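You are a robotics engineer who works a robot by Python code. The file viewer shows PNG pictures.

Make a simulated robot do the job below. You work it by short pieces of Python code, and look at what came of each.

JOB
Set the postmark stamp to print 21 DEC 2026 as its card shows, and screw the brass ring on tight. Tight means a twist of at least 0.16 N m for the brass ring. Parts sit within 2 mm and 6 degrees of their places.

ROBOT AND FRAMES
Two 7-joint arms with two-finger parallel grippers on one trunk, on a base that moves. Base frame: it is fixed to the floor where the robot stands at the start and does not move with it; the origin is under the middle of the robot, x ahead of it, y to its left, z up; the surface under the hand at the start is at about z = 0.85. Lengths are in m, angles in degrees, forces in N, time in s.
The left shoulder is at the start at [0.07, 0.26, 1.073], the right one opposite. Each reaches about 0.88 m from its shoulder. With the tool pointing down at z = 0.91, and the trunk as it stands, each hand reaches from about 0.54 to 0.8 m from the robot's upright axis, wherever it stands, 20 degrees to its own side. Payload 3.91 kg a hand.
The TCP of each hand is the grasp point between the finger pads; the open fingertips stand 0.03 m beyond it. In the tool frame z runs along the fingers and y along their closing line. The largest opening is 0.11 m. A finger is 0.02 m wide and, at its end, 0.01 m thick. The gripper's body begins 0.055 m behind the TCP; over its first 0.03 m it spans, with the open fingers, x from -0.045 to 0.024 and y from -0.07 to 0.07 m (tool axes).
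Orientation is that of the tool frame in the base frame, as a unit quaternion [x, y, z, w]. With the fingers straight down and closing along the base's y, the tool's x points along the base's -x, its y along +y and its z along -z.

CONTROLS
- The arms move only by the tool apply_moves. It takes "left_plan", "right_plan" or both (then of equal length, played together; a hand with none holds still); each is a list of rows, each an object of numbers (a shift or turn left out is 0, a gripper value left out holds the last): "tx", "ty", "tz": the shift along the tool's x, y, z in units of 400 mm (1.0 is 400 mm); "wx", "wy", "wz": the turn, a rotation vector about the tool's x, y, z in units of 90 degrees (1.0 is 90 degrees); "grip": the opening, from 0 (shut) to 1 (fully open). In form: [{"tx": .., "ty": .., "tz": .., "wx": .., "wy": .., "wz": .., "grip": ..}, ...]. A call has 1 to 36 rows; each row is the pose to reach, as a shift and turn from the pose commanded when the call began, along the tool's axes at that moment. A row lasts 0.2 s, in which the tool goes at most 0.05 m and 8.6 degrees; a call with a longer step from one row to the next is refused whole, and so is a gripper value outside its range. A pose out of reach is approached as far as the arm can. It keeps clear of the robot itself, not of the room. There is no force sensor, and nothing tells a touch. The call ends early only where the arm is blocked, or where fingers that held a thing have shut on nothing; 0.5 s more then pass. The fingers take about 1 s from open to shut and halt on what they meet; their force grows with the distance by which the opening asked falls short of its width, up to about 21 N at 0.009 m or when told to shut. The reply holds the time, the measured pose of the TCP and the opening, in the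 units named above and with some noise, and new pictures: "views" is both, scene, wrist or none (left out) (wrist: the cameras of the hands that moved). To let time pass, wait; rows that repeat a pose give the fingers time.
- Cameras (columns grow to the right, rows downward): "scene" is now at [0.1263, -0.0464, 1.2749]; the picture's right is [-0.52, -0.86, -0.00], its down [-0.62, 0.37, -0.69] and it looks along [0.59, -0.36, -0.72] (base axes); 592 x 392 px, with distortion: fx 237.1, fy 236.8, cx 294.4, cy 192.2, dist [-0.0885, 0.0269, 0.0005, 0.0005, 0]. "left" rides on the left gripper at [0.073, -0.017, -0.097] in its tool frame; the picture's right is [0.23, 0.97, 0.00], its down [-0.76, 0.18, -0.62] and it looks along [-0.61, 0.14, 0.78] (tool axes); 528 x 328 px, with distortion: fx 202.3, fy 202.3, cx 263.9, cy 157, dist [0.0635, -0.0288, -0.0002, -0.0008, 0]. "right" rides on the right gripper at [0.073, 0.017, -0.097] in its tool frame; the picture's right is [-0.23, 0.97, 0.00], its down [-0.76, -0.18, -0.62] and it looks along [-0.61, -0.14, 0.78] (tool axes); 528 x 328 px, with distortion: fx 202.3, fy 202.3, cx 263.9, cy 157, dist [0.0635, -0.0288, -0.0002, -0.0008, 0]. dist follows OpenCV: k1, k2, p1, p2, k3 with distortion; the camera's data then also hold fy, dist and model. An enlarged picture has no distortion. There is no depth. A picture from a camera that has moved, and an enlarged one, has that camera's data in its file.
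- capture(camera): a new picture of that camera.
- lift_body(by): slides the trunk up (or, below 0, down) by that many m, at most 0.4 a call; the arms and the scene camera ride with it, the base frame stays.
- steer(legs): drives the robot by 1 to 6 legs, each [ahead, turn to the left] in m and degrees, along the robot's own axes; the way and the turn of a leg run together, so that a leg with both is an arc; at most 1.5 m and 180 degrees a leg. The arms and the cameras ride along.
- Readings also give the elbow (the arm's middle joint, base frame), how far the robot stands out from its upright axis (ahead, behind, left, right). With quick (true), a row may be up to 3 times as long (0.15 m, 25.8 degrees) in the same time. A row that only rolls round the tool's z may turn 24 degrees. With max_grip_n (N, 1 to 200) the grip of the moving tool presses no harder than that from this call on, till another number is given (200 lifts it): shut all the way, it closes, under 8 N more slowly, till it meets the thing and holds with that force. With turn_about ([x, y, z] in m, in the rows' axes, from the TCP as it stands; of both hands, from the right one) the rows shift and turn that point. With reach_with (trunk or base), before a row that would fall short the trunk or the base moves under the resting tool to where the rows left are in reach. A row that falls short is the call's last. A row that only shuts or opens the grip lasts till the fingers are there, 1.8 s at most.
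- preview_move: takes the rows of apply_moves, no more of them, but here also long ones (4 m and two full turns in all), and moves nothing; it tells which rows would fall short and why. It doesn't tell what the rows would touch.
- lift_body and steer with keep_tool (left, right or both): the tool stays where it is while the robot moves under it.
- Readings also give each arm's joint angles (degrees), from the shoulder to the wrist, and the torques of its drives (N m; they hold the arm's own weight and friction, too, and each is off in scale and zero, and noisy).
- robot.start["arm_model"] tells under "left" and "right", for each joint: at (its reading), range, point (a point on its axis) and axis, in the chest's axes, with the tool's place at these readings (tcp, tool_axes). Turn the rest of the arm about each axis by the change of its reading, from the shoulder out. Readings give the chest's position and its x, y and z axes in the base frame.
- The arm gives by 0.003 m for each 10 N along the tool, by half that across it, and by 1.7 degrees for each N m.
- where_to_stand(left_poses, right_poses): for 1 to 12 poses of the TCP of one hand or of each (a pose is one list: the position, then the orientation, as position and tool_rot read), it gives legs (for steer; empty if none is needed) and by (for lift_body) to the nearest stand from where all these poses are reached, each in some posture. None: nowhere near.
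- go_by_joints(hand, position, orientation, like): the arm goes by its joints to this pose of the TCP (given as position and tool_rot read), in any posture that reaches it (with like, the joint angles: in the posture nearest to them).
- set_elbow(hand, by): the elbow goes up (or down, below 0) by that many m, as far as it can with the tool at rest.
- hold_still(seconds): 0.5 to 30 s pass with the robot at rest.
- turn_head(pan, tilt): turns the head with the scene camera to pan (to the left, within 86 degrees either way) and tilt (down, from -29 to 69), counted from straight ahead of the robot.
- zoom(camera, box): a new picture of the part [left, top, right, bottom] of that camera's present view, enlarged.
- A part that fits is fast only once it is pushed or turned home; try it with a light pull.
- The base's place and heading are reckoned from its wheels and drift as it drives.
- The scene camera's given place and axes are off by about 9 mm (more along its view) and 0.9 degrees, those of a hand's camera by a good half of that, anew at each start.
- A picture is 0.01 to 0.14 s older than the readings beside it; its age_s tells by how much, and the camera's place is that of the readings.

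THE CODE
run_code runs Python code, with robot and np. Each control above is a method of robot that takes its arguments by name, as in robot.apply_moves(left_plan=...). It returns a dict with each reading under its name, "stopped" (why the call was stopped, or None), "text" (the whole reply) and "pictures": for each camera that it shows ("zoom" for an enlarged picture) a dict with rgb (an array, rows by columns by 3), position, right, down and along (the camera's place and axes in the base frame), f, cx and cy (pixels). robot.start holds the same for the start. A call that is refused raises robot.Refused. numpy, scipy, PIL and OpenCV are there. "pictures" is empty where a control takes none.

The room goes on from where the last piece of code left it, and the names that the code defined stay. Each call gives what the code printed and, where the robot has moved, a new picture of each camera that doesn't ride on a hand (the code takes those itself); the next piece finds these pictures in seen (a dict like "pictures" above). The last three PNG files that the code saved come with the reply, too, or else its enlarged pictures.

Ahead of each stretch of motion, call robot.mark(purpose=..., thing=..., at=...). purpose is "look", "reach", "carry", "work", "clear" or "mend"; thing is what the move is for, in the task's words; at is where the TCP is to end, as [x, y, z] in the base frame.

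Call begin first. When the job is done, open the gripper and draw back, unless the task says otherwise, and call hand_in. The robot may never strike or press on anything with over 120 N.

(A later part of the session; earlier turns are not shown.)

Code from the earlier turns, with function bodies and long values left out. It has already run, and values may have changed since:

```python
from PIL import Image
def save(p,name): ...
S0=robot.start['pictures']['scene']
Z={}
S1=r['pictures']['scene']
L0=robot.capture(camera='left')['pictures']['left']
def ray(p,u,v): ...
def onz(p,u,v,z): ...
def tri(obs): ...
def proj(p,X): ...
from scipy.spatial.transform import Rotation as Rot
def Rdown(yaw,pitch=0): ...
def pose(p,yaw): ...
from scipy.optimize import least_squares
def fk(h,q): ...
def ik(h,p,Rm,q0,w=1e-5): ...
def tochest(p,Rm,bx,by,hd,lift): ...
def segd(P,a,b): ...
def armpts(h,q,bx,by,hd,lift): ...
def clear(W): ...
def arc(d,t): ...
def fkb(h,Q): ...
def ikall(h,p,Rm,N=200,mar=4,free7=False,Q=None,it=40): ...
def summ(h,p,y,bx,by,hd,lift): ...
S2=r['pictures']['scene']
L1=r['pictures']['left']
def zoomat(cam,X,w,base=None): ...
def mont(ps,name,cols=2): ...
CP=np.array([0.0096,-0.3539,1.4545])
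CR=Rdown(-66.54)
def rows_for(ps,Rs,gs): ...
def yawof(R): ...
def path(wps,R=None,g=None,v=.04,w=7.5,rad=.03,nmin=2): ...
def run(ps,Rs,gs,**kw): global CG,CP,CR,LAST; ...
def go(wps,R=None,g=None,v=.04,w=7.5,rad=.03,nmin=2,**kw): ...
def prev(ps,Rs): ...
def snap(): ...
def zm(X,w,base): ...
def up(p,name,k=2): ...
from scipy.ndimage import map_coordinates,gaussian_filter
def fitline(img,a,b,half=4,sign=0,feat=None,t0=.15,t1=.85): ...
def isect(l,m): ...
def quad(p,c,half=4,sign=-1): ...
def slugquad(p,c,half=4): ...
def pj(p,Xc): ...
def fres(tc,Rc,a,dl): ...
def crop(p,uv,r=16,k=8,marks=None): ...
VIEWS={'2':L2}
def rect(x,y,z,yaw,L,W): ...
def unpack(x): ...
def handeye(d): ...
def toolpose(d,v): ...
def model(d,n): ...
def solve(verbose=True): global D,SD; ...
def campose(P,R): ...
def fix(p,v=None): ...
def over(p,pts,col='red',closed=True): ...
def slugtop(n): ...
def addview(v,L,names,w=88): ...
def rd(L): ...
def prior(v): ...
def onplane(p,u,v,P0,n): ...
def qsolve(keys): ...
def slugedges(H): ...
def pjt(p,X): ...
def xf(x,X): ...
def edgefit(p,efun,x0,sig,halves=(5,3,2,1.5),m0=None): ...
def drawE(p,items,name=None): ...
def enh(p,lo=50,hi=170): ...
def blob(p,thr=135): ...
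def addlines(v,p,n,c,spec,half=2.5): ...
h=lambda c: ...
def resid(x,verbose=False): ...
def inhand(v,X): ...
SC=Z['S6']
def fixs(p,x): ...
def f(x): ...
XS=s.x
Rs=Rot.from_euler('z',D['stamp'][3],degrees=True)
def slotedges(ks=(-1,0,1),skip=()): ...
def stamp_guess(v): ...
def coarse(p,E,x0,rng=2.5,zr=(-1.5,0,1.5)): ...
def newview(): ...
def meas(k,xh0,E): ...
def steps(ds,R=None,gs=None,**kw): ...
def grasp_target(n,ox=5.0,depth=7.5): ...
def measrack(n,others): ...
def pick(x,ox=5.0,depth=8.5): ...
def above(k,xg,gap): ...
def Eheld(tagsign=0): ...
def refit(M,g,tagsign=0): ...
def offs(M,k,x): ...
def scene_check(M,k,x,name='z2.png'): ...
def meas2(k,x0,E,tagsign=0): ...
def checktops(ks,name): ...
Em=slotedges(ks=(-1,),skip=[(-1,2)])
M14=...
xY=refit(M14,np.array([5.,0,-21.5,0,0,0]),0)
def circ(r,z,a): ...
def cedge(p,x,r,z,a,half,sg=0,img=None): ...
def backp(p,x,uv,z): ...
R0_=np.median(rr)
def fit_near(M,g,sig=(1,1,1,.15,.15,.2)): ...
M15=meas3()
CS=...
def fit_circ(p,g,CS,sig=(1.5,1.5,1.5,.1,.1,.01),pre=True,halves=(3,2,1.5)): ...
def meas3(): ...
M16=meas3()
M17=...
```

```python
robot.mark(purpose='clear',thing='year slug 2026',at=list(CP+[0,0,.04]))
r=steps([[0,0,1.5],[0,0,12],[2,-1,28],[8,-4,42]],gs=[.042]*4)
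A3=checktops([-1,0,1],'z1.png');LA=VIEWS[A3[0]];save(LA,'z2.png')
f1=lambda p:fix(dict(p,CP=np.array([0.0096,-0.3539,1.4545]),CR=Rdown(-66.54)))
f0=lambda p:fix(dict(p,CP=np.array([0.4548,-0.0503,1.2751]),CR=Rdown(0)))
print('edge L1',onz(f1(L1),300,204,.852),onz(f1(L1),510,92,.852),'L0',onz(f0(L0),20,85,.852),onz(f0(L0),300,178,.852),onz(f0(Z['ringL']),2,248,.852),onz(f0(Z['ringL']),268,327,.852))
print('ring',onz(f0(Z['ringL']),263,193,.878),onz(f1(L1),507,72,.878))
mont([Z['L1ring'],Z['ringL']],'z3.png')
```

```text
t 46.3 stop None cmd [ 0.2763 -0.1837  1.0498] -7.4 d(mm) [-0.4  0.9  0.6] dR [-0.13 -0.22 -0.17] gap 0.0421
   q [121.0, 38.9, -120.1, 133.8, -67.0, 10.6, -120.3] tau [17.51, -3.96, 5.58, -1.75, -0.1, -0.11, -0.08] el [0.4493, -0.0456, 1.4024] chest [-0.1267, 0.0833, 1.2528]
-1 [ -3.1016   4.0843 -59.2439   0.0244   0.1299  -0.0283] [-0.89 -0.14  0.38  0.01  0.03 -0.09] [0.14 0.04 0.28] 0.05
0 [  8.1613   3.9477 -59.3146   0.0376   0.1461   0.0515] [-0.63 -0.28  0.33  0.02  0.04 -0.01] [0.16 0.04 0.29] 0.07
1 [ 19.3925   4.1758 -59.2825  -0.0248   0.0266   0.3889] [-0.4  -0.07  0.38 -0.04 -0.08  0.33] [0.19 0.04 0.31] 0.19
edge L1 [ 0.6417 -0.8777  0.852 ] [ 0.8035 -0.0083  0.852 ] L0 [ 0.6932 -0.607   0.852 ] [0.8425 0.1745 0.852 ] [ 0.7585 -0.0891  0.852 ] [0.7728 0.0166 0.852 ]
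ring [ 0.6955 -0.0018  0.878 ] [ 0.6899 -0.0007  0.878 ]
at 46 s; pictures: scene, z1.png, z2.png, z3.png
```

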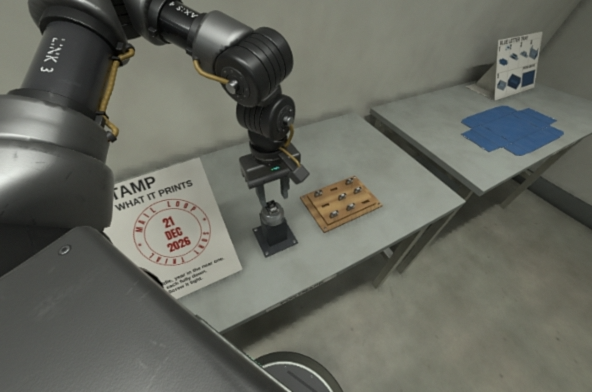

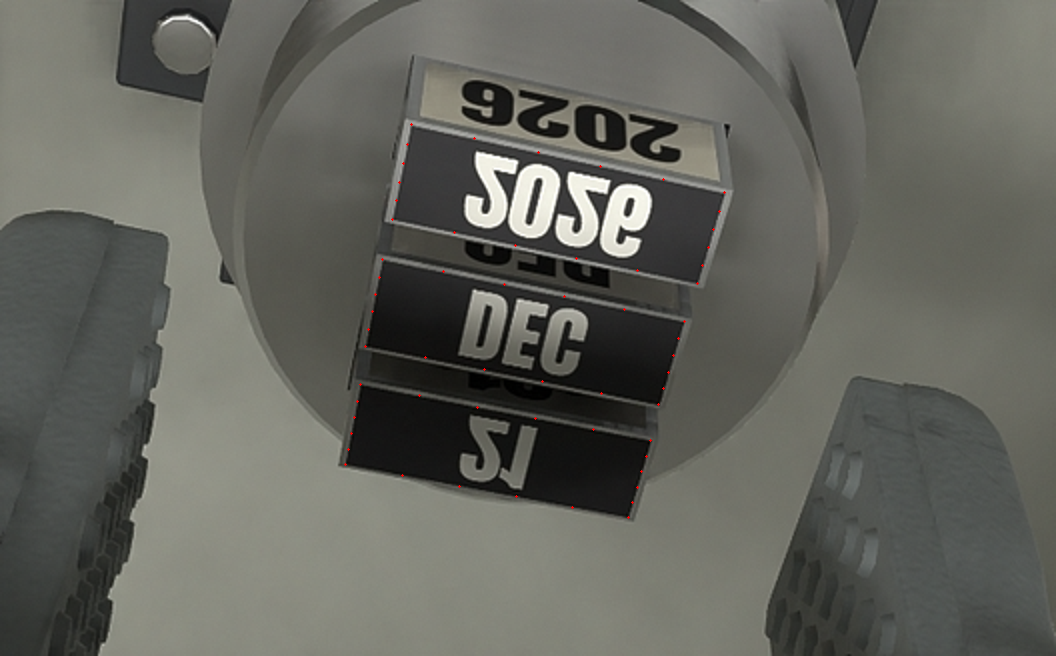

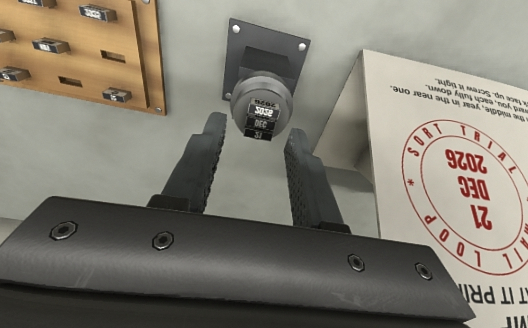

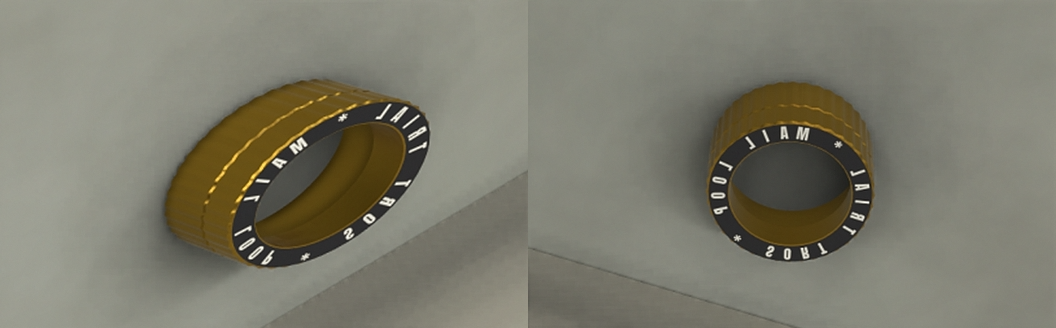

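```python
Msc=np.array([SC['right'],SC['down'],SC['along']])
def fixS(p):
    M=np.array([p['right'],p['down'],p['along']]);return fixs(p,np.r_[M.T@(Msc@XS[:3]),M.T@(Msc@XS[3:])])
nx=Rs.apply([1,0,0]);ny=Rs.apply([0,1,0]);ringp=np.array([.691,-.001,.878])
def warp(p,d,ys,zs):
    Y,Zz=np.meshgrid(ys,zs);X=ringp*[1,1,0]+d*nx+Y.reshape(-1,1)*ny+Zz.reshape(-1,1)*[0,0,1];uv=proj(p,X)
    return map_coordinates(p['rgb'].astype(float).mean(2),uv.T[::-1],order=1,cval=np.nan).reshape(Y.shape)
ys=np.arange(-.35,.25,.004);zs=np.arange(.98,1.14,.004)
bp=lambda a:gaussian_filter(a,1.5)-gaussian_filter(a,8)
for a,b in ((S0,S2),(S1,S2)):
    o=[]
    for d in np.arange(.03,.3,.02):
        A,B=bp(warp(fixS(a),d,ys[:110],zs)),bp(warp(fixS(b),d,ys[:110],zs));o.append((round(d,2),round(float(np.corrcoef(A[5:-5,5:-5].ravel(),B[5:-5,5:-5].ravel())[0,1]),2)))
    print([(float(x),y) for x,y in o])
print('edge',[(onz(f1(Z['L1ring']),*uv,.852)-ringp)@nx for uv in ((268,327),(527,171))])
Z['corner']=robot.zoom(camera='scene',box=[400,0,592,240])['pictures']['zoom'];Z['gap']=robot.zoom(camera='scene',box=[320,80,420,146])['pictures']['zoom']
mont([Z['corner'],Z['gap']],'z1.png')
pA=fix(LA,A3[0]);print('card foot',onz(pA,362,49,.853),onz(pA,314,156,.853), tri([(fixS(S2),200,157),(f0(L0),243,8),(fixS(S0),192,128)]))
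```

```text
[(0.03, 0.36), (0.05, 0.36), (0.07, 0.36), (0.09, 0.36), (0.11, 0.39), (0.13, 0.41), (0.15, 0.43), (0.17, 0.45), (0.19, 0.47), (0.21, 0.46), (0.23, 0.43), (0.25, 0.4), (0.27, 0.38), (0.29, 0.35)]
[(0.03, 0.46), (0.05, 0.43), (0.07, 0.42), (0.09, 0.41), (0.11, 0.41), (0.13, 0.41), (0.15, 0.4), (0.17, 0.4), (0.19, 0.38), (0.21, 0.35), (0.23, 0.31), (0.25, 0.29), (0.27, 0.26), (0.29, 0.23)]
edge [np.float64(0.07691511710625937), np.float64(0.07536850283277276)]
card foot [ 0.2456 -0.0581  0.853 ] [ 0.4185 -0.0745  0.853 ] (array([ 0.3979, -0.079 ,  1.1126]), [0.001, 0.0008, 0.0003])
at 46 s; pictures: z1.png
```

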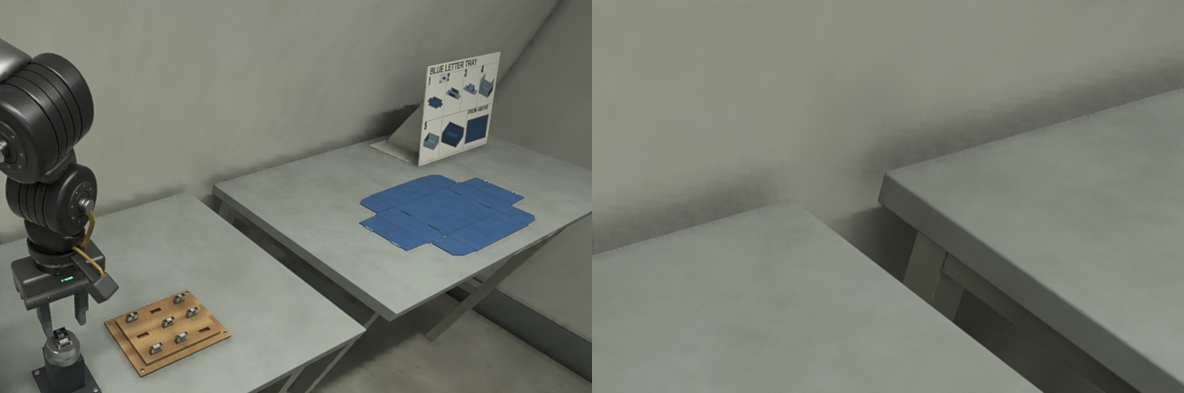

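```python
p=fixS(Z['corner']);a,b=onz(p,474,315,0),onz(p,591,387,0);print(a,b,np.degrees(np.arctan2((a-b)[1],(a-b)[0])))
for uv in ((559,1),(527,50),(496,94)):
    o,d=ray(p,*uv);t=((a-o)@ny)/(d@ny);print('corner',(o+t*d-ringp)@nx,o+t*d)
print('neighbour',tri([(fixS(S0),420,100),(fixS(Z['gap']),886-592,171)]),(tri([(fixS(S0),420,100),(fixS(Z['gap']),886-592,171)])[0]-ringp)@nx)
c1=np.array([.398,-.079,1.113]);c2=c1+ny*.44;b1=np.array([.2456,-.058,.853]);b2=b1+ny*.44
card=np.array([(b1*(1-a)+b2*a)*(1-b)+(c1*(1-a)+c2*a)*b for a in np.linspace(0,1,45) for b in np.linspace(0,1,25)])
for y in (60,83):
    prev([[.33,-.24,1.06],[.53,-.24,1.05],[.66,-.03,.99],[.69,0,.93],[.69,0,.89]],[Rdown(5),Rdown(40),Rdown(y),Rdown(y),Rdown(y)])
for n,p_,y in (('a',[.4,-.24,1.06],20),('b',[.55,-.2,1.04],50),('c',[.66,-.03,.99],83),('ring',[.69,0,.89],83)): print(n,summ('left',p_,y,-.126,.083,-66.55,.18).split('\n')[1])
```

```text
[-0.1401 -2.4428  0.    ] [-0.6337 -2.3848  0.    ] -6.702481462926619
corner 0.09478055742221302 [ 0.4535 -2.5213  1.2165]
corner 0.0815550382820925 [ 0.4404 -2.5195  1.064 ]
corner 0.0753260504442927 [ 0.4342 -2.5187  0.9035]
neighbour (array([ 0.6343, -0.9487,  0.8544]), [0.0029, 0.0029]) 0.06799945982824775
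every row is in reach
every row is in reach
a       [ 123.   42. -130.  107.  -67.   18. -124.] m17 el[ 0.46 -0.02  1.4 ] cl0.24
b       [ 121.   52. -136.   85.  -71.   20. -124.] m11 el[0.49 0.03 1.36] cl0.22
c       [ 123.   73. -138.   76.  -76.   13. -120.] m8 el[0.52 0.15 1.3 ] cl0.18
ring       [  89.   74. -114.   62.  -67.   11. -130.] m17 el[0.52 0.14 1.24] cl0.13
at 46 s; pictures: scene
```

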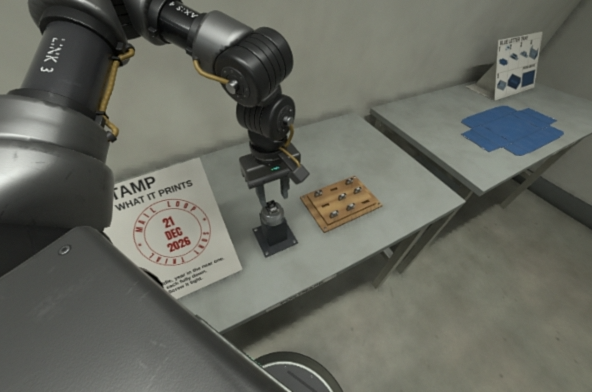

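```python
R1=robot.capture(camera='right')['pictures']['right'];save(R1,'z1.png')
Z['wrist']=robot.zoom(camera='scene',box=[130,10,400,200])['pictures']['zoom']
def armW(r):
    p,R,pts,axs=fk('left',r['left_joint angles']);C=np.array(r['chest axes']).T
    return np.vstack([pts,p])@C.T+r['chest position'],axs@C.T
W,AX=armW(LAST);print(W,AX)
p=fixS(Z['wrist']);I=over(p,proj(p,W));Image.fromarray(I).resize((1184,786),Image.BICUBIC).save('z2.png')
print('px per m',[2*p['f']/((w-p['position'])@p['along']) for w in W[3:]])
tc,Rc=handeye(D)
for uv in ((50,197),(452,276),(0,245),(478,320)):
    o,d=ray(pA,*uv);X=o+d*(toolpose(D,A3[0])[0][2]+.055-o[2])/d[2];print(uv,inhand(A3[0],X))
```

```text
[[ 0.0736  0.0939  1.2528]
 [ 0.14    0.1226  1.2528]
 [ 0.2355  0.0815  1.2983]
 [ 0.4481 -0.0435  1.3998]
 [ 0.2694 -0.1694  1.3161]
 [ 0.2751 -0.1827  1.2399]
 [ 0.2752 -0.1827  1.1849]
 [ 0.2755 -0.1828  1.0499]] [[-0.9176 -0.3974  0.0002]
 [-0.2044  0.4727  0.8572]
 [-0.8414  0.3626 -0.4007]
 [ 0.4277 -0.0062 -0.9039]
 [-0.3787  0.9067 -0.1855]
 [ 0.9226  0.3857  0.0016]
 [-0.0021  0.0008  1.    ]]
px per m [np.float64(3064.5029554105063), np.float64(2928.867976320943), np.float64(2421.540363017199), np.float64(2182.0203005618), np.float64(1755.7786844715104)]
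(50, 197) [-21.5074 -55.7816  55.0248]
(452, 276) [-4.5965 80.0343 55.0276]
(0, 245) [  9.5254 -82.3723  54.9632]
(478, 320) [ 44.2553 143.7649  54.9563]
at 46 s; pictures: z1.png, z2.png
```

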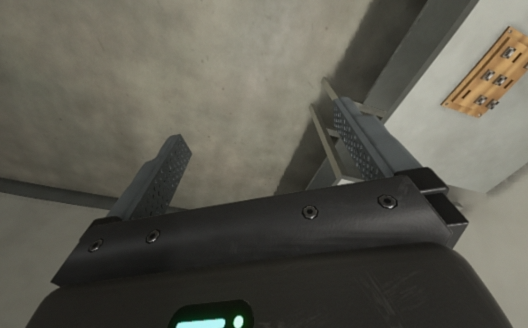

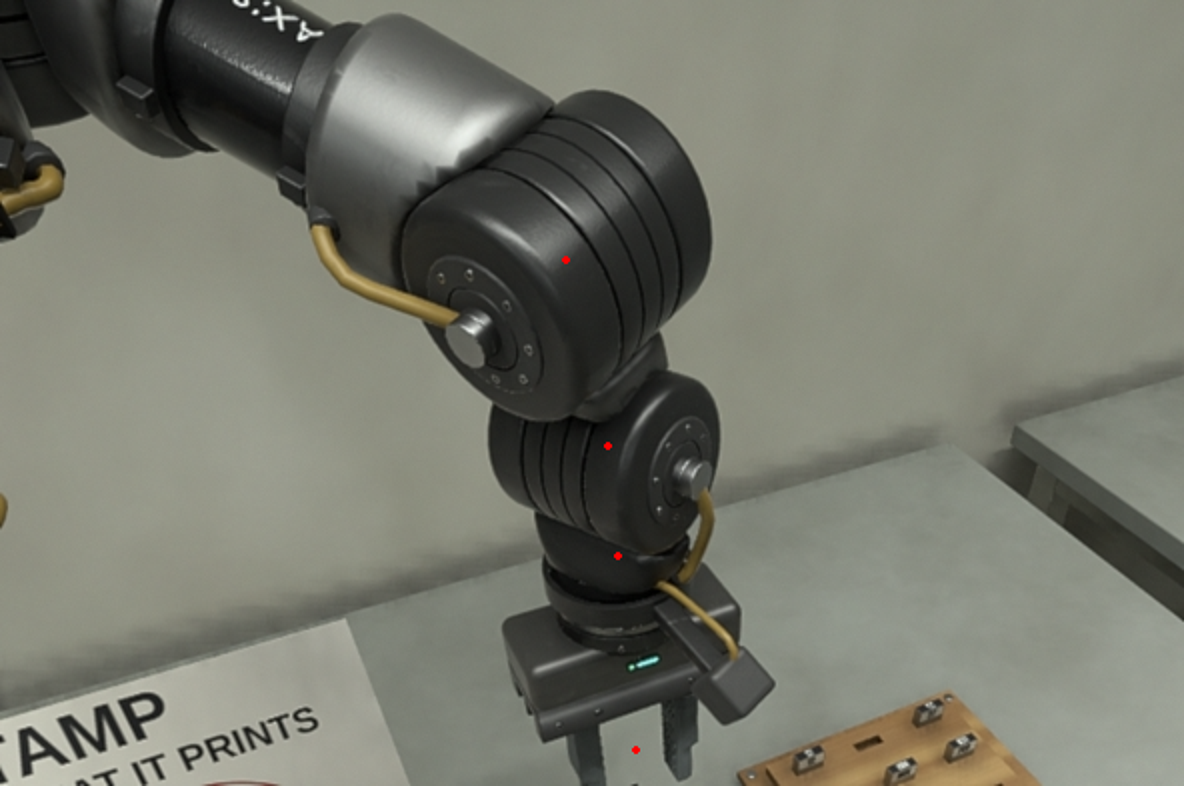

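```python
robot.mark(purpose='reach',thing='brass ring',at=[.69,-.001,.89])
r=go([[.33,-.215,1.06],[.54,-.21,1.04],[.672,-.022,.975]],Rdown(82.5),g=.082,v=.04,w=8.2,rad=.07)
vR1,LR1=newview();save(LR1,'z1.png')
VR1=zm(ringp-[0,0,.01],110,fix(LR1,vR1));up(VR1,'z2.png')
W,AX=armW(LAST);print('card clearance',clear(W),'wrist toward wall',(W[4]-W[7])@nx,AX[4]@nx)
```

```text
t 49.9 stop None cmd [ 0.672 -0.022  0.975] 82.5 d(mm) [ 0.8  0.3 -0.1] dR [-0.05  0.41 -0.04] gap 0.0826
   q [118.1, 73.3, -136.3, 71.4, -74.4, 13.7, -124.1] tau [14.3, -11.36, 5.75, -1.2, -0.04, -0.13, -0.11] el [0.5178, 0.149, 1.2958] chest [-0.1263, 0.0823, 1.2525]
card clearance [0.1697 0.2008 0.27   0.2649] wrist toward wall -0.013417819659677688 -0.8048886075669256
at 50 s; pictures: scene, z1.png, z2.png
```

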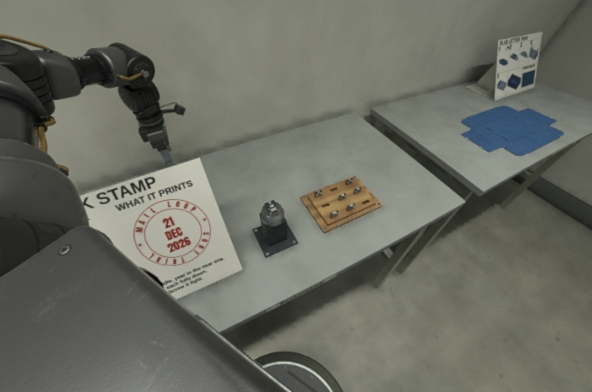

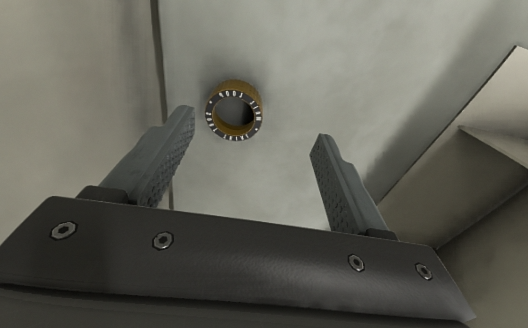

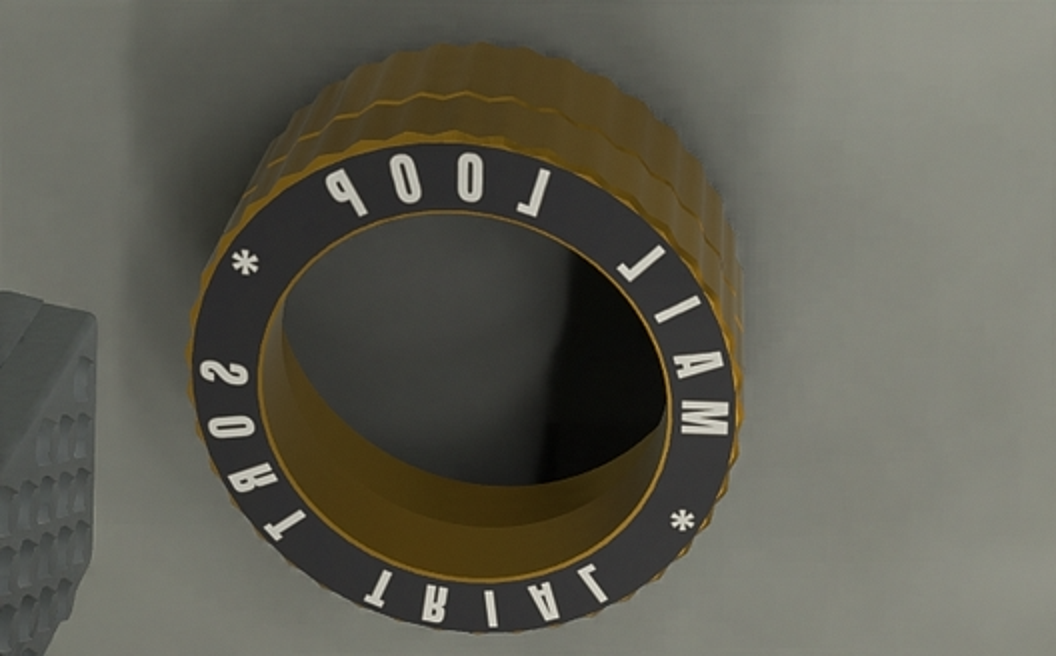

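```python
def brass(p):
    rgb=p['rgb'].astype(float);return gaussian_filter(rgb[...,0]-rgb[...,2],.7)
def fit_ring(p,g,ri,ro,sig,free=False,halves=(6,4,2.5,2),ai=np.arange(0,360,5.),ao=np.arange(95,266,5.)):
    img=brass(p);x=np.r_[g,ri,ro];g=x.copy();sig=np.r_[sig,1e-3,1 if free else 1e-3]
    for hh in halves:
        o=[cedge(p,x[:6],x[6],0,ai,hh,-1,img),cedge(p,x[:6],x[7],0,ao,hh,1,img)];pts=np.vstack([a for a,b in o]);N=np.vstack([b for a,b in o])
        f=lambda y:np.r_[((pjt(p,xf(y,np.vstack([circ(y[6],0,ai),circ(y[7],0,ao)])))-pts)*N).sum(1)/.4,(y-g)/sig]
        s=least_squares(f,x,loss='cauchy',f_scale=max(1.5,hh));x=s.x
    print('ring',x,np.sqrt(np.diag(np.linalg.pinv(s.jac.T@s.jac))).round(2),np.percentile(np.abs(s.fun[:-8]*.4),[50,80]).round(2));return x
def cE(r_,z,n=24): a=np.linspace(0,360,n+1);return [(u,v,0) for u,v in zip(circ(r_,z,a[:-1]),circ(r_,z,a[1:]))]
p=fix(VR1,vR1);P=np.array([onz(p,*uv,.880) for uv in h([(450,211),(258,380),(480,583),(671,410),(600,262),(310,265),(330,525),(620,535)])])
s=least_squares(lambda c:np.linalg.norm(P[:,:2]-c[:2],axis=1)-c[2],[.69,0,.022]);print(s.x,s.fun)
def level(v): P,R=toolpose(D,v);return np.degrees(((R*Rdown(0).inv()).inv()*Rot.from_euler('z',yawof(R),degrees=True)).as_rotvec())
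g=np.r_[inhand(vR1,np.r_[s.x[:2],.880]),level(vR1)]
xr1=fit_ring(VR1,g,s.x[2]*1e3,s.x[2]*1e3*1.315,[5,5,5,.3,.3,.01],True)
def toworld(v,X): P,R=toolpose(D,v);return P+(R*Rdown(0).inv()).apply(X*1e-3)
print(toworld(vR1,xr1[:3]))
for z in (-12,): print(z,np.linalg.norm(backp(VR1,xr1[:6],h([(500,527),(465,92)]),z)[:,:2],axis=1))
for z in (-24,-26,-28,-30): print(z,np.linalg.norm(backp(VR1,xr1[:6],h([(510,486),(480,42)]),z)[:,:2],axis=1))
print(np.linalg.norm(backp(VR1,xr1[:6],h([(455,129),(187,355),(744,410),(480,577)]),0)[:,:2],axis=1))
pw=fix(LR1,vR1);print('edge/wall',[round((onz(pw,*uv,.852)-toworld(vR1,xr1[:3]))@nx,4) for uv in ((159,2),(167,100),(150,2),(159,100))])
drawE(VR1,[(xr1[:6],cE(xr1[6],0)+cE(xr1[7],0),'red')],'z1.png')
```

```text
[0.6957 0.0029 0.0216] [-0.0001  0.0002 -0.     -0.0003  0.0003 -0.0002 -0.      0.0001]
ring [ 26.8562 -20.0859 -94.5644  -0.3338   0.0143  -0.      21.585   28.1376] [0.07 0.01 0.12 0.11 0.11 0.01 0.   0.02] [0.01 0.12]
[0.6958 0.0025 0.8806]
-12 [21.5992 28.8329]
-24 [23.0391 29.9319]
-26 [24.1781 29.2817]
-28 [25.3205 28.6335]
-30 [26.466  27.9872]
[29.4724 28.684  29.0952 20.8157]
edge/wall [np.float64(0.0742), np.float64(0.0741), np.float64(0.0813), np.float64(0.0824)]
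at 50 s; pictures: z1.png
```

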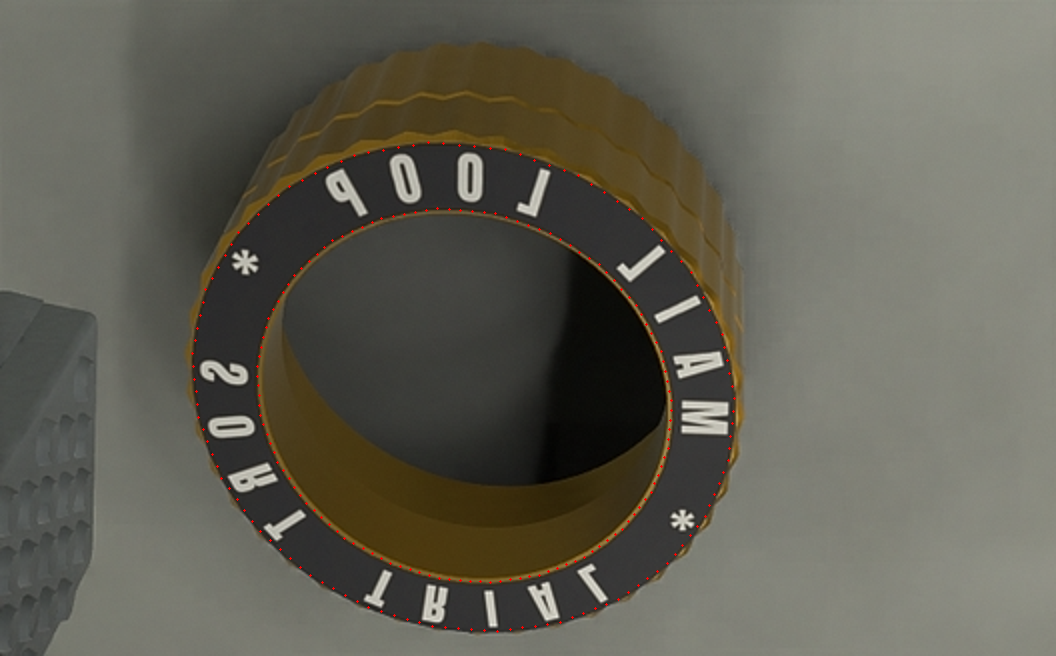

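```python
r=go([[.695,.0025,.918]],v=.025)
vR2,LR2=newview();rc_=toworld(vR1,xr1[:3]);VR2=zm(rc_-[0,0,.008],140,fix(LR2,vR2))
g=np.r_[inhand(vR2,rc_),level(vR2)]
def ring_coarse(p,g,ri,ro):
    q=dict(p,rgb=np.repeat(brass(p)[...,None],3,2));return coarse(q,cE(ri-.1,0,24)+cE(ro,0,24)[6:18],g,3,(-3,-1.5,0,1.5,3))
xr2=fit_ring(VR2,ring_coarse(VR2,g,*xr1[6:]),*xr1[6:],[5,5,5,.3,.3,.01],halves=(5,3,2))
print(toworld(vR2,xr2[:3]))
X,e=tri([(fix(VR1,vR1),*pjt(VR1,xr1[:3])[0]),(fix(VR2,vR2),*pjt(VR2,xr2[:3])[0])]);print(X,e)
o1,o2=fix(VR1,vR1)['position'],fix(VR2,vR2)['position'];d1,d2=toworld(vR1,xr1[:3])-o1,toworld(vR2,xr2[:3])-o2
sc=(o2-o1)@(d1-d2)/((d1-d2)@(d1-d2));print('scale',sc,o2+sc*d2,inhand(vR2,o2+sc*d2))
drawE(VR2,[(xr2[:6],cE(xr2[6],0)+cE(xr2[7],0),'red')],'z1.png');save(LR2,'z2.png')
W,AX=armW(LAST);print('card clearance',clear(W))
```

```text
t 51.3 stop None cmd [0.695  0.0025 0.918 ] 82.5 d(mm) [ 0.4 -1.3  2.1] dR [-0.16  0.01  0.04] gap 0.0826
   q [100.8, 74.1, -125.3, 62.5, -68.8, 13.9, -130.7] tau [13.56, -4.21, 5.0, -1.63, 0.03, -0.13, -0.09] el [0.5224, 0.1456, 1.2622] chest [-0.126, 0.0822, 1.2524]
ring [  0.7816   0.636  -40.2929   0.0367  -0.0768  -0.      21.5849  28.1377] [0.04 0.01 0.07 0.1  0.09 0.01 0.   0.  ] [0.11 0.13]
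[0.6951 0.0029 0.879 ]
[ 0.6953 -0.      0.8847] [0.0003, 0.0003]
scale 1.0193034163740027 [0.695  0.0044 0.8765] [  2.2203   0.8825 -42.8149]
card clearance [0.1442 0.172  0.2795 0.285 ]
at 51 s; pictures: scene, z1.png, z2.png
```

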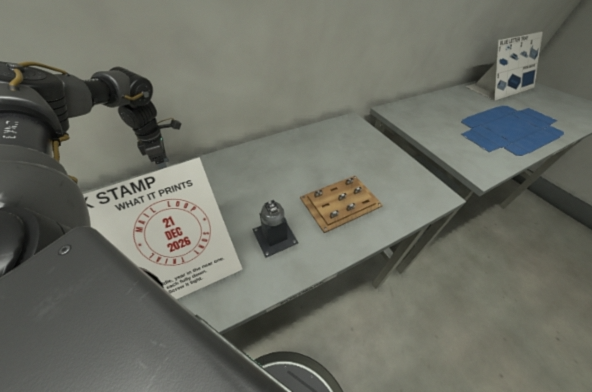

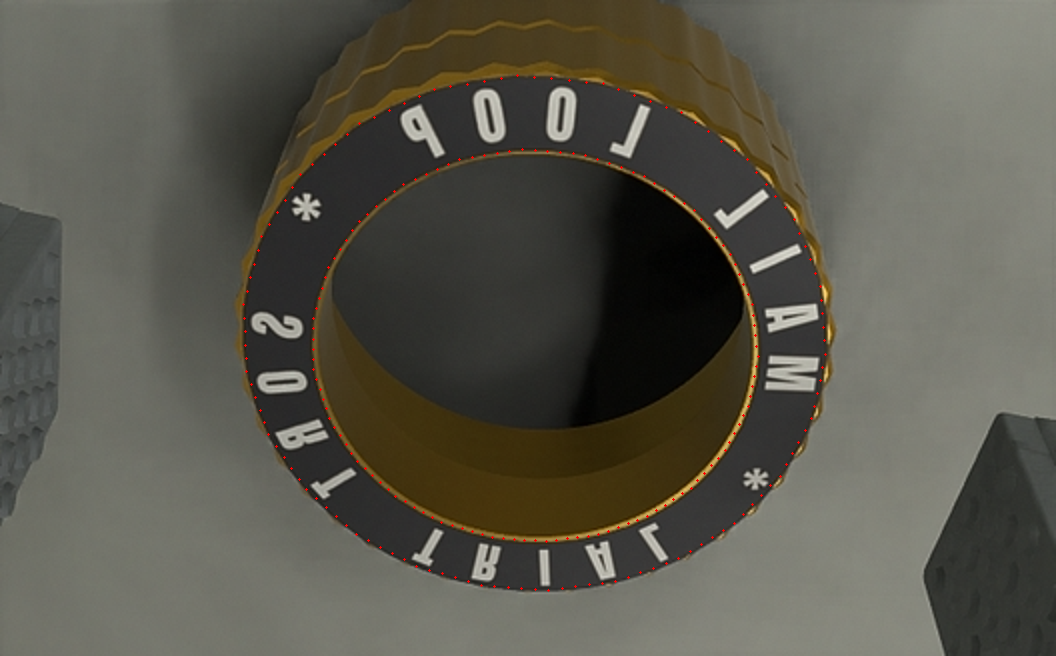

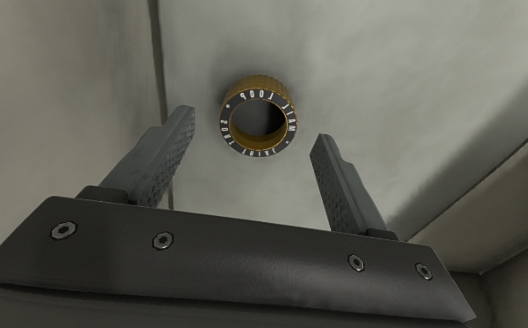

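```python
def hz(): return Rot.from_euler('z',yawof(CR),degrees=True)
tgt=CP+hz().apply([1.2,.6,-30])*1e-3
a=path([tgt],v=.012)
r=run(list(a[0])+[tgt],a[1]+[a[1][-1]],a[2]+[.049])
vR3,LR3=newview();VR3=zm((260,135),200,LR3)
g=np.r_[[-.4,0,-10.3],level(vR3)]
xr3=fit_ring(VR3,ring_coarse(VR3,g,*xr1[6:]),*xr1[6:],[5,5,5,1,1,.01],halves=(5,3,2),ao=np.arange(110,251,5.))
print(toworld(vR3,xr3[:3]))
drawE(VR3,[(xr3[:6],cE(xr3[6],0)+cE(xr3[7],0),'red'),(xr3[:6],cE(29.3,-27.5),'lime')],'z1.png')
W,AX=armW(LAST);print('card clearance',clear(W))
```

```text
t 53.2 stop None cmd [0.6946 0.0038 0.888 ] 82.5 d(mm) [-0.4 -1.9  1.4] dR [-0.16  0.01  0.04] gap 0.0589
   q [95.1, 73.1, -125.1, 61.7, -63.4, 15.2, -129.2] tau [13.29, -1.43, 4.19, -1.63, -0.2, -0.17, -0.15] el [0.5196, 0.1401, 1.2475] chest [-0.1261, 0.0821, 1.2525]
ring [ -0.2627  -0.1973 -10.8253   0.1023  -0.1352   0.      21.5851  28.1375] [0.05 0.02 0.08 0.11 0.11 0.01 0.   0.  ] [0.11 0.13]
[0.6951 0.003  0.8787]
card clearance [0.1352 0.1625 0.2711 0.2855]
at 53 s; pictures: scene, z1.png
```

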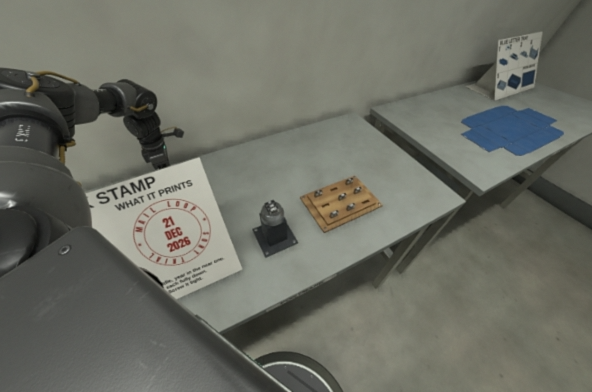

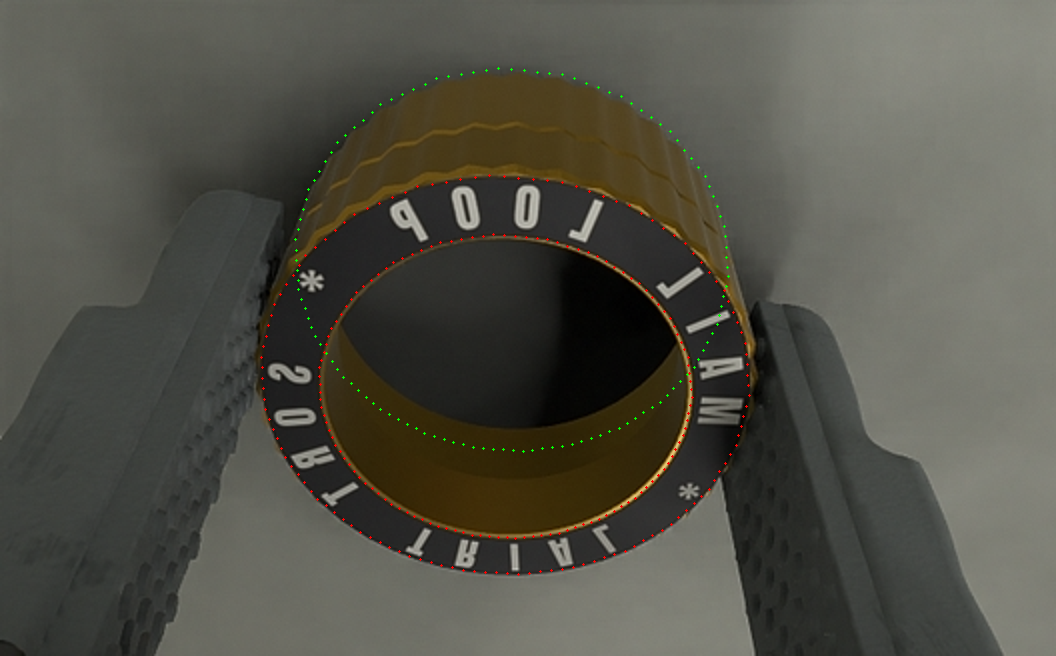

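```python
RI,RO=22.0,28.1376*22/21.585
XR=fit_ring(VR3,np.r_[1.15,0.03,-12.77,xr3[3:6]],RI,RO,[5,5,5,1,1,.01],halves=(3,2),ao=np.arange(110,251,5.))[:6]
for z in (-26,-27,-28): print(z,np.linalg.norm(backp(VR3,XR,h([(520,428),(505,71)]),z)[:,:2],axis=1))
ST=np.array([.2856,-.1811,.9781])   # stamp axis in commanded coordinates
YAW=275.
def tcp_for(yaw,z,x=None,c=None):
    x=XR if x is None else x;c=ST if c is None else c
    return np.r_[c[:2]-Rot.from_euler('z',yaw,degrees=True).apply([x[0],x[1],0])[:2]*1e-3,z]
t=tcp_for(YAW,1.036)
ps,Rl,_=path([CP+[0,0,.05],[.55,-.235,1.04],[.33,-.245,1.075],t+[0,0,.035],t],Rdown(82.5+(YAW-82.5)/2),v=.04,w=4.15,rad=.06)
u=np.array([(yawof(R)-82.5)%360/((YAW-82.5)/2) for R in Rl]);u[u>2]=0
ys_=82.5+u*(YAW-82.5);print(len(ps))
for p_,y in zip(ps,ys_):
    Rz=Rot.from_euler('z',y,degrees=True);cam=p_+Rz.apply([-.085,-.018,.105]);print(p_.round(3),round(y),'cam-card',round(np.linalg.norm(card-cam,axis=1).min(),3),'cam-wall',round(.08-(cam-[.695,.003,0])@nx,3),'body-wall',round(.08-max((p_+Rz.apply([a,b,0])-[.695,.003,0])@nx for a in(-.027,.045) for b in(-.058,.058)),3))
prev(list(ps),[Rdown(y) for y in ys_])
```

```text
ring [  1.1466   0.0303 -12.765    0.1053  -0.1328   0.      22.0001  28.6785] [0.05 0.02 0.08 0.11 0.11 0.01 0.   0.  ] [0.12 0.14]
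-26 [23.7201 30.2322]
-27 [24.4855 29.883 ]
-28 [25.251  29.5339]
26
[0.695 0.004 0.897] 85 cam-card 0.325 cam-wall 0.059 body-wall 0.021
[0.694 0.004 0.915] 91 cam-card 0.326 cam-wall 0.051 body-wall 0.019
[ 0.689 -0.006  0.939] 99 cam-card 0.327 cam-wall 0.044 body-wall 0.022
[ 0.676 -0.027  0.951] 107 cam-card 0.325 cam-wall 0.044 body-wall 0.031
[ 0.663 -0.049  0.96 ] 115 cam-card 0.323 cam-wall 0.045 body-wall 0.042
[ 0.65  -0.071  0.97 ] 123 cam-card 0.319 cam-wall 0.047 body-wall 0.054
[ 0.636 -0.093  0.979] 131 cam-card 0.316 cam-wall 0.05 body-wall 0.067
[ 0.623 -0.115  0.989] 139 cam-card 0.311 cam-wall 0.055 body-wall 0.081
[ 0.61  -0.137  0.998] 147 cam-card 0.306 cam-wall 0.062 body-wall 0.097
[ 0.596 -0.158  1.007] 155 cam-card 0.3 cam-wall 0.07 body-wall 0.113
[ 0.583 -0.18   1.017] 163 cam-card 0.293 cam-wall 0.08 body-wall 0.131
[ 0.568 -0.202  1.026] 171 cam-card 0.284 cam-wall 0.093 body-wall 0.15
[ 0.549 -0.219  1.035] 179 cam-card 0.269 cam-wall 0.113 body-wall 0.162
[ 0.526 -0.231  1.042] 187 cam-card 0.247 cam-wall 0.139 body-wall 0.176
[ 0.5   -0.237  1.048] 195 cam-card 0.219 cam-wall 0.17 body-wall 0.195
[ 0.473 -0.238  1.052] 203 cam-card 0.188 cam-wall 0.204 body-wall 0.216
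[ 0.446 -0.24   1.057] 211 cam-card 0.159 cam-wall 0.239 body-wall 0.238
[ 0.419 -0.241  1.061] 219 cam-card 0.132 cam-wall 0.276 body-wall 0.261
[ 0.392 -0.242  1.065] 227 cam-card 0.113 cam-wall 0.313 body-wall 0.285
[ 0.365 -0.243  1.069] 235 cam-card 0.104 cam-wall 0.351 body-wall 0.311
[ 0.339 -0.238  1.073] 243 cam-card 0.106 cam-wall 0.39 body-wall 0.338
[ 0.316 -0.223  1.073] 251 cam-card 0.112 cam-wall 0.426 body-wall 0.363
[ 0.3   -0.201  1.072] 259 cam-card 0.123 cam-wall 0.457 body-wall 0.385
[ 0.287 -0.182  1.063] 267 cam-card 0.137 cam-wall 0.485 body-wall 0.399
[ 0.285 -0.18   1.045] 272 cam-card 0.136 cam-wall 0.494 body-wall 0.397
[ 0.285 -0.18   1.036] 275 cam-card 0.135 cam-wall 0.498 body-wall 0.396
left hand would fall short: row 24, 25, 26 (row 24: joint 5, 7 at its end (1 is at the shoulder); short by 0.001 m and 36.0 degrees; another posture of the arm reaches the last pose; with reach_with the robot looks for a place from which the rows are in reach)
at 53 s; pictures: scene
```

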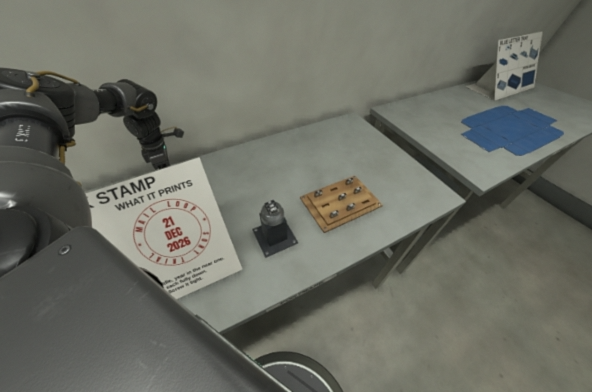

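```python
def rows_for(ps,Rs_,gs):
    out=[];last=np.zeros(3)
    for p,R,g in zip(ps,Rs_,gs):
        t=CR.inv().apply(p-CP)/.4;w=np.degrees((CR.inv()*R).as_rotvec());n=np.linalg.norm(w)
        if n>1e-6: w=min([w+k*360*w/n for k in (-1,0,1)],key=lambda c:np.linalg.norm(c-last))
        last=w;w=w/90
        d=dict(tx=t[0],ty=t[1],tz=t[2],wx=w[0],wy=w[1],wz=w[2])
        if g is not None: d['grip']=min(1,max(0,g/.11))
        out.append({k:float(v) for k,v in d.items()})
    return out
Rl=[Rdown(y) for y in ys_]
txt=robot.preview_move(left_plan=rows_for(ps,Rl,[None]*len(ps)))['text'];print(txt)
assert txt.startswith('every row')
robot.mark(purpose='carry',thing='brass ring',at=list(tcp_for(YAW,1.008)))
r=run(ps,Rl,[None]*len(ps))
def measring(show=True):
    v,L=newview();M=dict(v=v,L=L,ph=zm((260,125),210,L),sc=zoomat('scene',(271,203),70))
    x=fit_ring(M['ph'],XR,RI,RO,[5,5,5,1,1,.01],halves=(5,3,2),ao=np.arange(110,251,5.))[:6];M['xr']=x
    M['g']=stamp_guess(v);return M
N1=measring()
K=np.array([[-3.85,-12,12],[-3.85,12,12],[3.93,12,12],[3.93,-12,12]]);EK=[(K[i]+[k*11.2,0,0],K[(i+1)%4]+[k*11.2,0,0],-1) for k in(-1,0,1) for i in range(4)]
drawE(N1['ph'],[(N1['g'],cE(29.47,-16)+cE(24.8,-16)+EK,'red')],'z1.png');print(N1['g'])
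Image.fromarray(N1['sc']['rgb']).resize((1184,786),Image.BICUBIC).save('z2.png')
```

```text
every row is in reach
t 58.9 stop None cmd [ 0.2855 -0.18    1.036 ] -85.0 d(mm) [-0.1 -1.   0.7] dR [-0.   -0.   -0.22] gap 0.0589
   q [116.7, 41.5, -116.7, 133.3, -70.5, 8.8, 159.9] tau [18.9, -3.31, 5.68, -0.84, -0.09, -0.01, -0.21] el [0.461, -0.0378, 1.3749] chest [-0.126, 0.0822, 1.2526]
ring [  1.2269  -0.0023 -12.8863  -0.2657  -0.2292   0.      22.0001  28.6785] [0.05 0.02 0.08 0.12 0.11 0.01 0.   0.  ] [0.12 0.15]
[ -0.2181   0.1097 -58.7738   0.0013  -0.0347  77.6637]
at 59 s; pictures: scene, z1.png, z2.png
```

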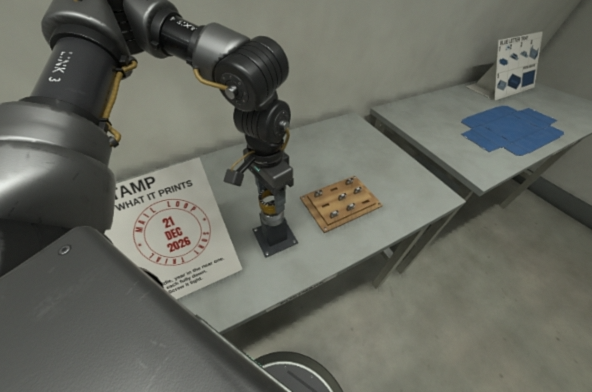

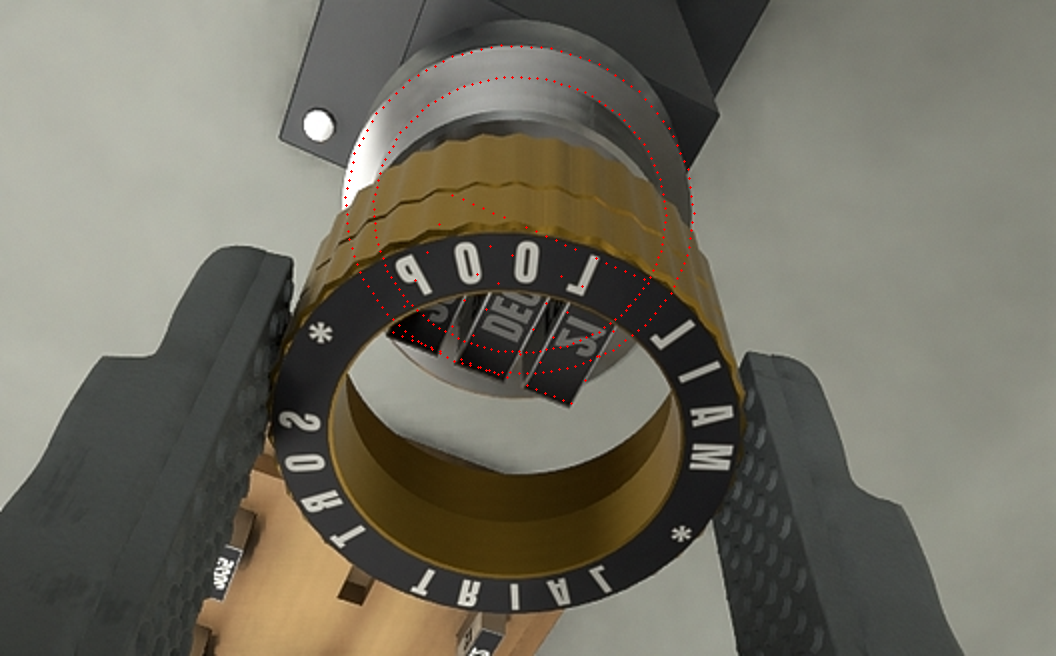

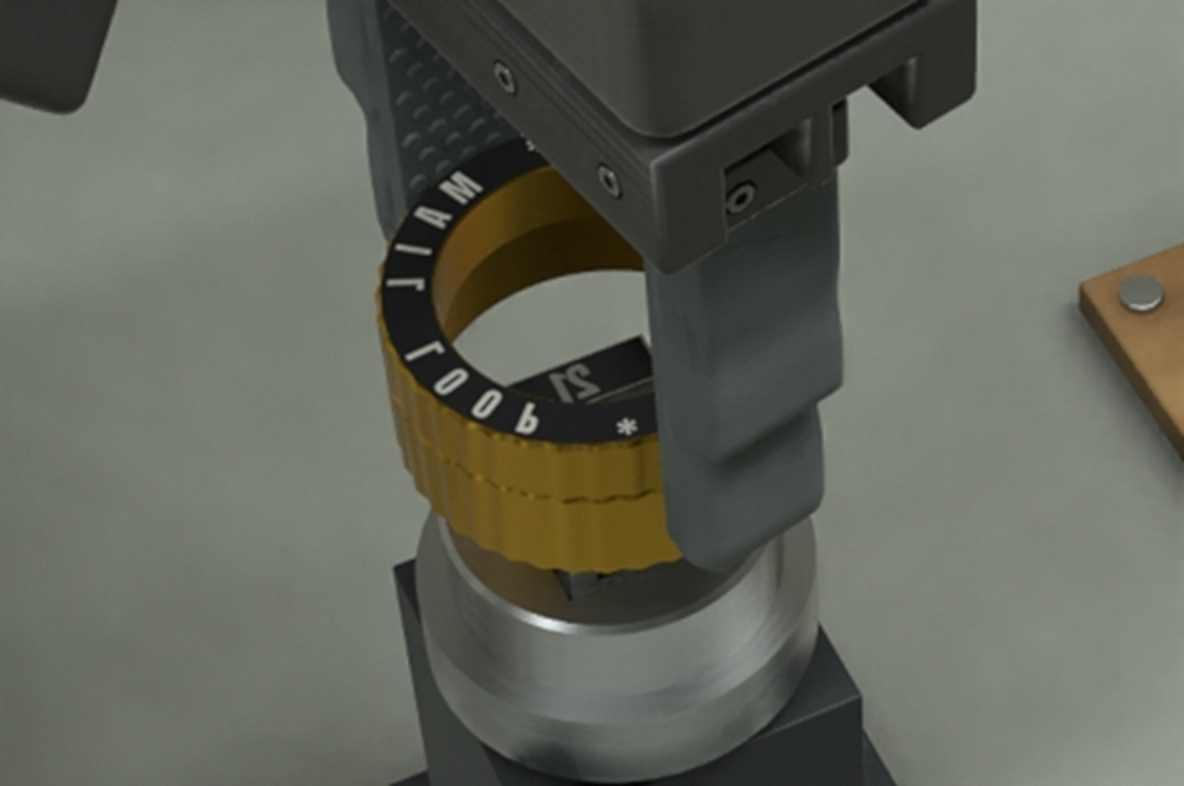

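```python
for z in (-26,-28,-30): print(z,np.linalg.norm(backp(M17['ph'],M17['xs'],h([(490,46)]),z)[:,:2],axis=1))
def stampfit(M,CS2,w=130):
    p=zm(D['stamp'][:3]*1e-3-[0,0,.008],w,fix(M['L'],M['v']));M['ps']=p
    g=np.r_[M['g'][:3],level(M['v'])];x=fit_circ(p,g,CS2);M['xs']=x
    Rr=Rot.from_rotvec(np.radians(x[3:]));M['off']=Rr.inv().apply(xf(M['xr'],[0,0,-28])-x[:3]);M['top']=Rr.inv().apply(M['xr'][:3]-x[:3])
    print('ring bottom rel. stamp (hand axes)',M['off'],'top',M['top'],'tilt',(M['xr'][3:5]-x[3:5]).round(2))
    drawE(p,[(x,[(u,v,0) for r_,z,a in CS2 for u,v in zip(circ(r_,z,a[:-2:2]),circ(r_,z,a[2::2]))],'red')],'z1.png')
CS2=[[29.47,-16,np.arange(105,256,5.)],[24.78,-1,np.arange(150,216,5.)],[24.75,-16,np.arange(150,226,5.)],[24.78,-1,np.arange(-45,0,5.)]]
stampfit(N1,CS2)
```

```text
-26 [31.5721]
-28 [30.7672]
-30 [29.9624]
fit [ -0.1096  -0.3369 -58.372    0.0129  -0.0301   0.    ] [ 0.11 -0.45  0.4  -0.01 -0.01  0.  ] [0.03 0.03 0.1  0.09 0.07 0.01] 0.12
ring bottom rel. stamp (hand axes) [ 1.4576  0.2087 17.4855] top [ 1.3603  0.3448 45.485 ] tilt [-0.28 -0.2 ]
at 59 s; pictures: z1.png
```

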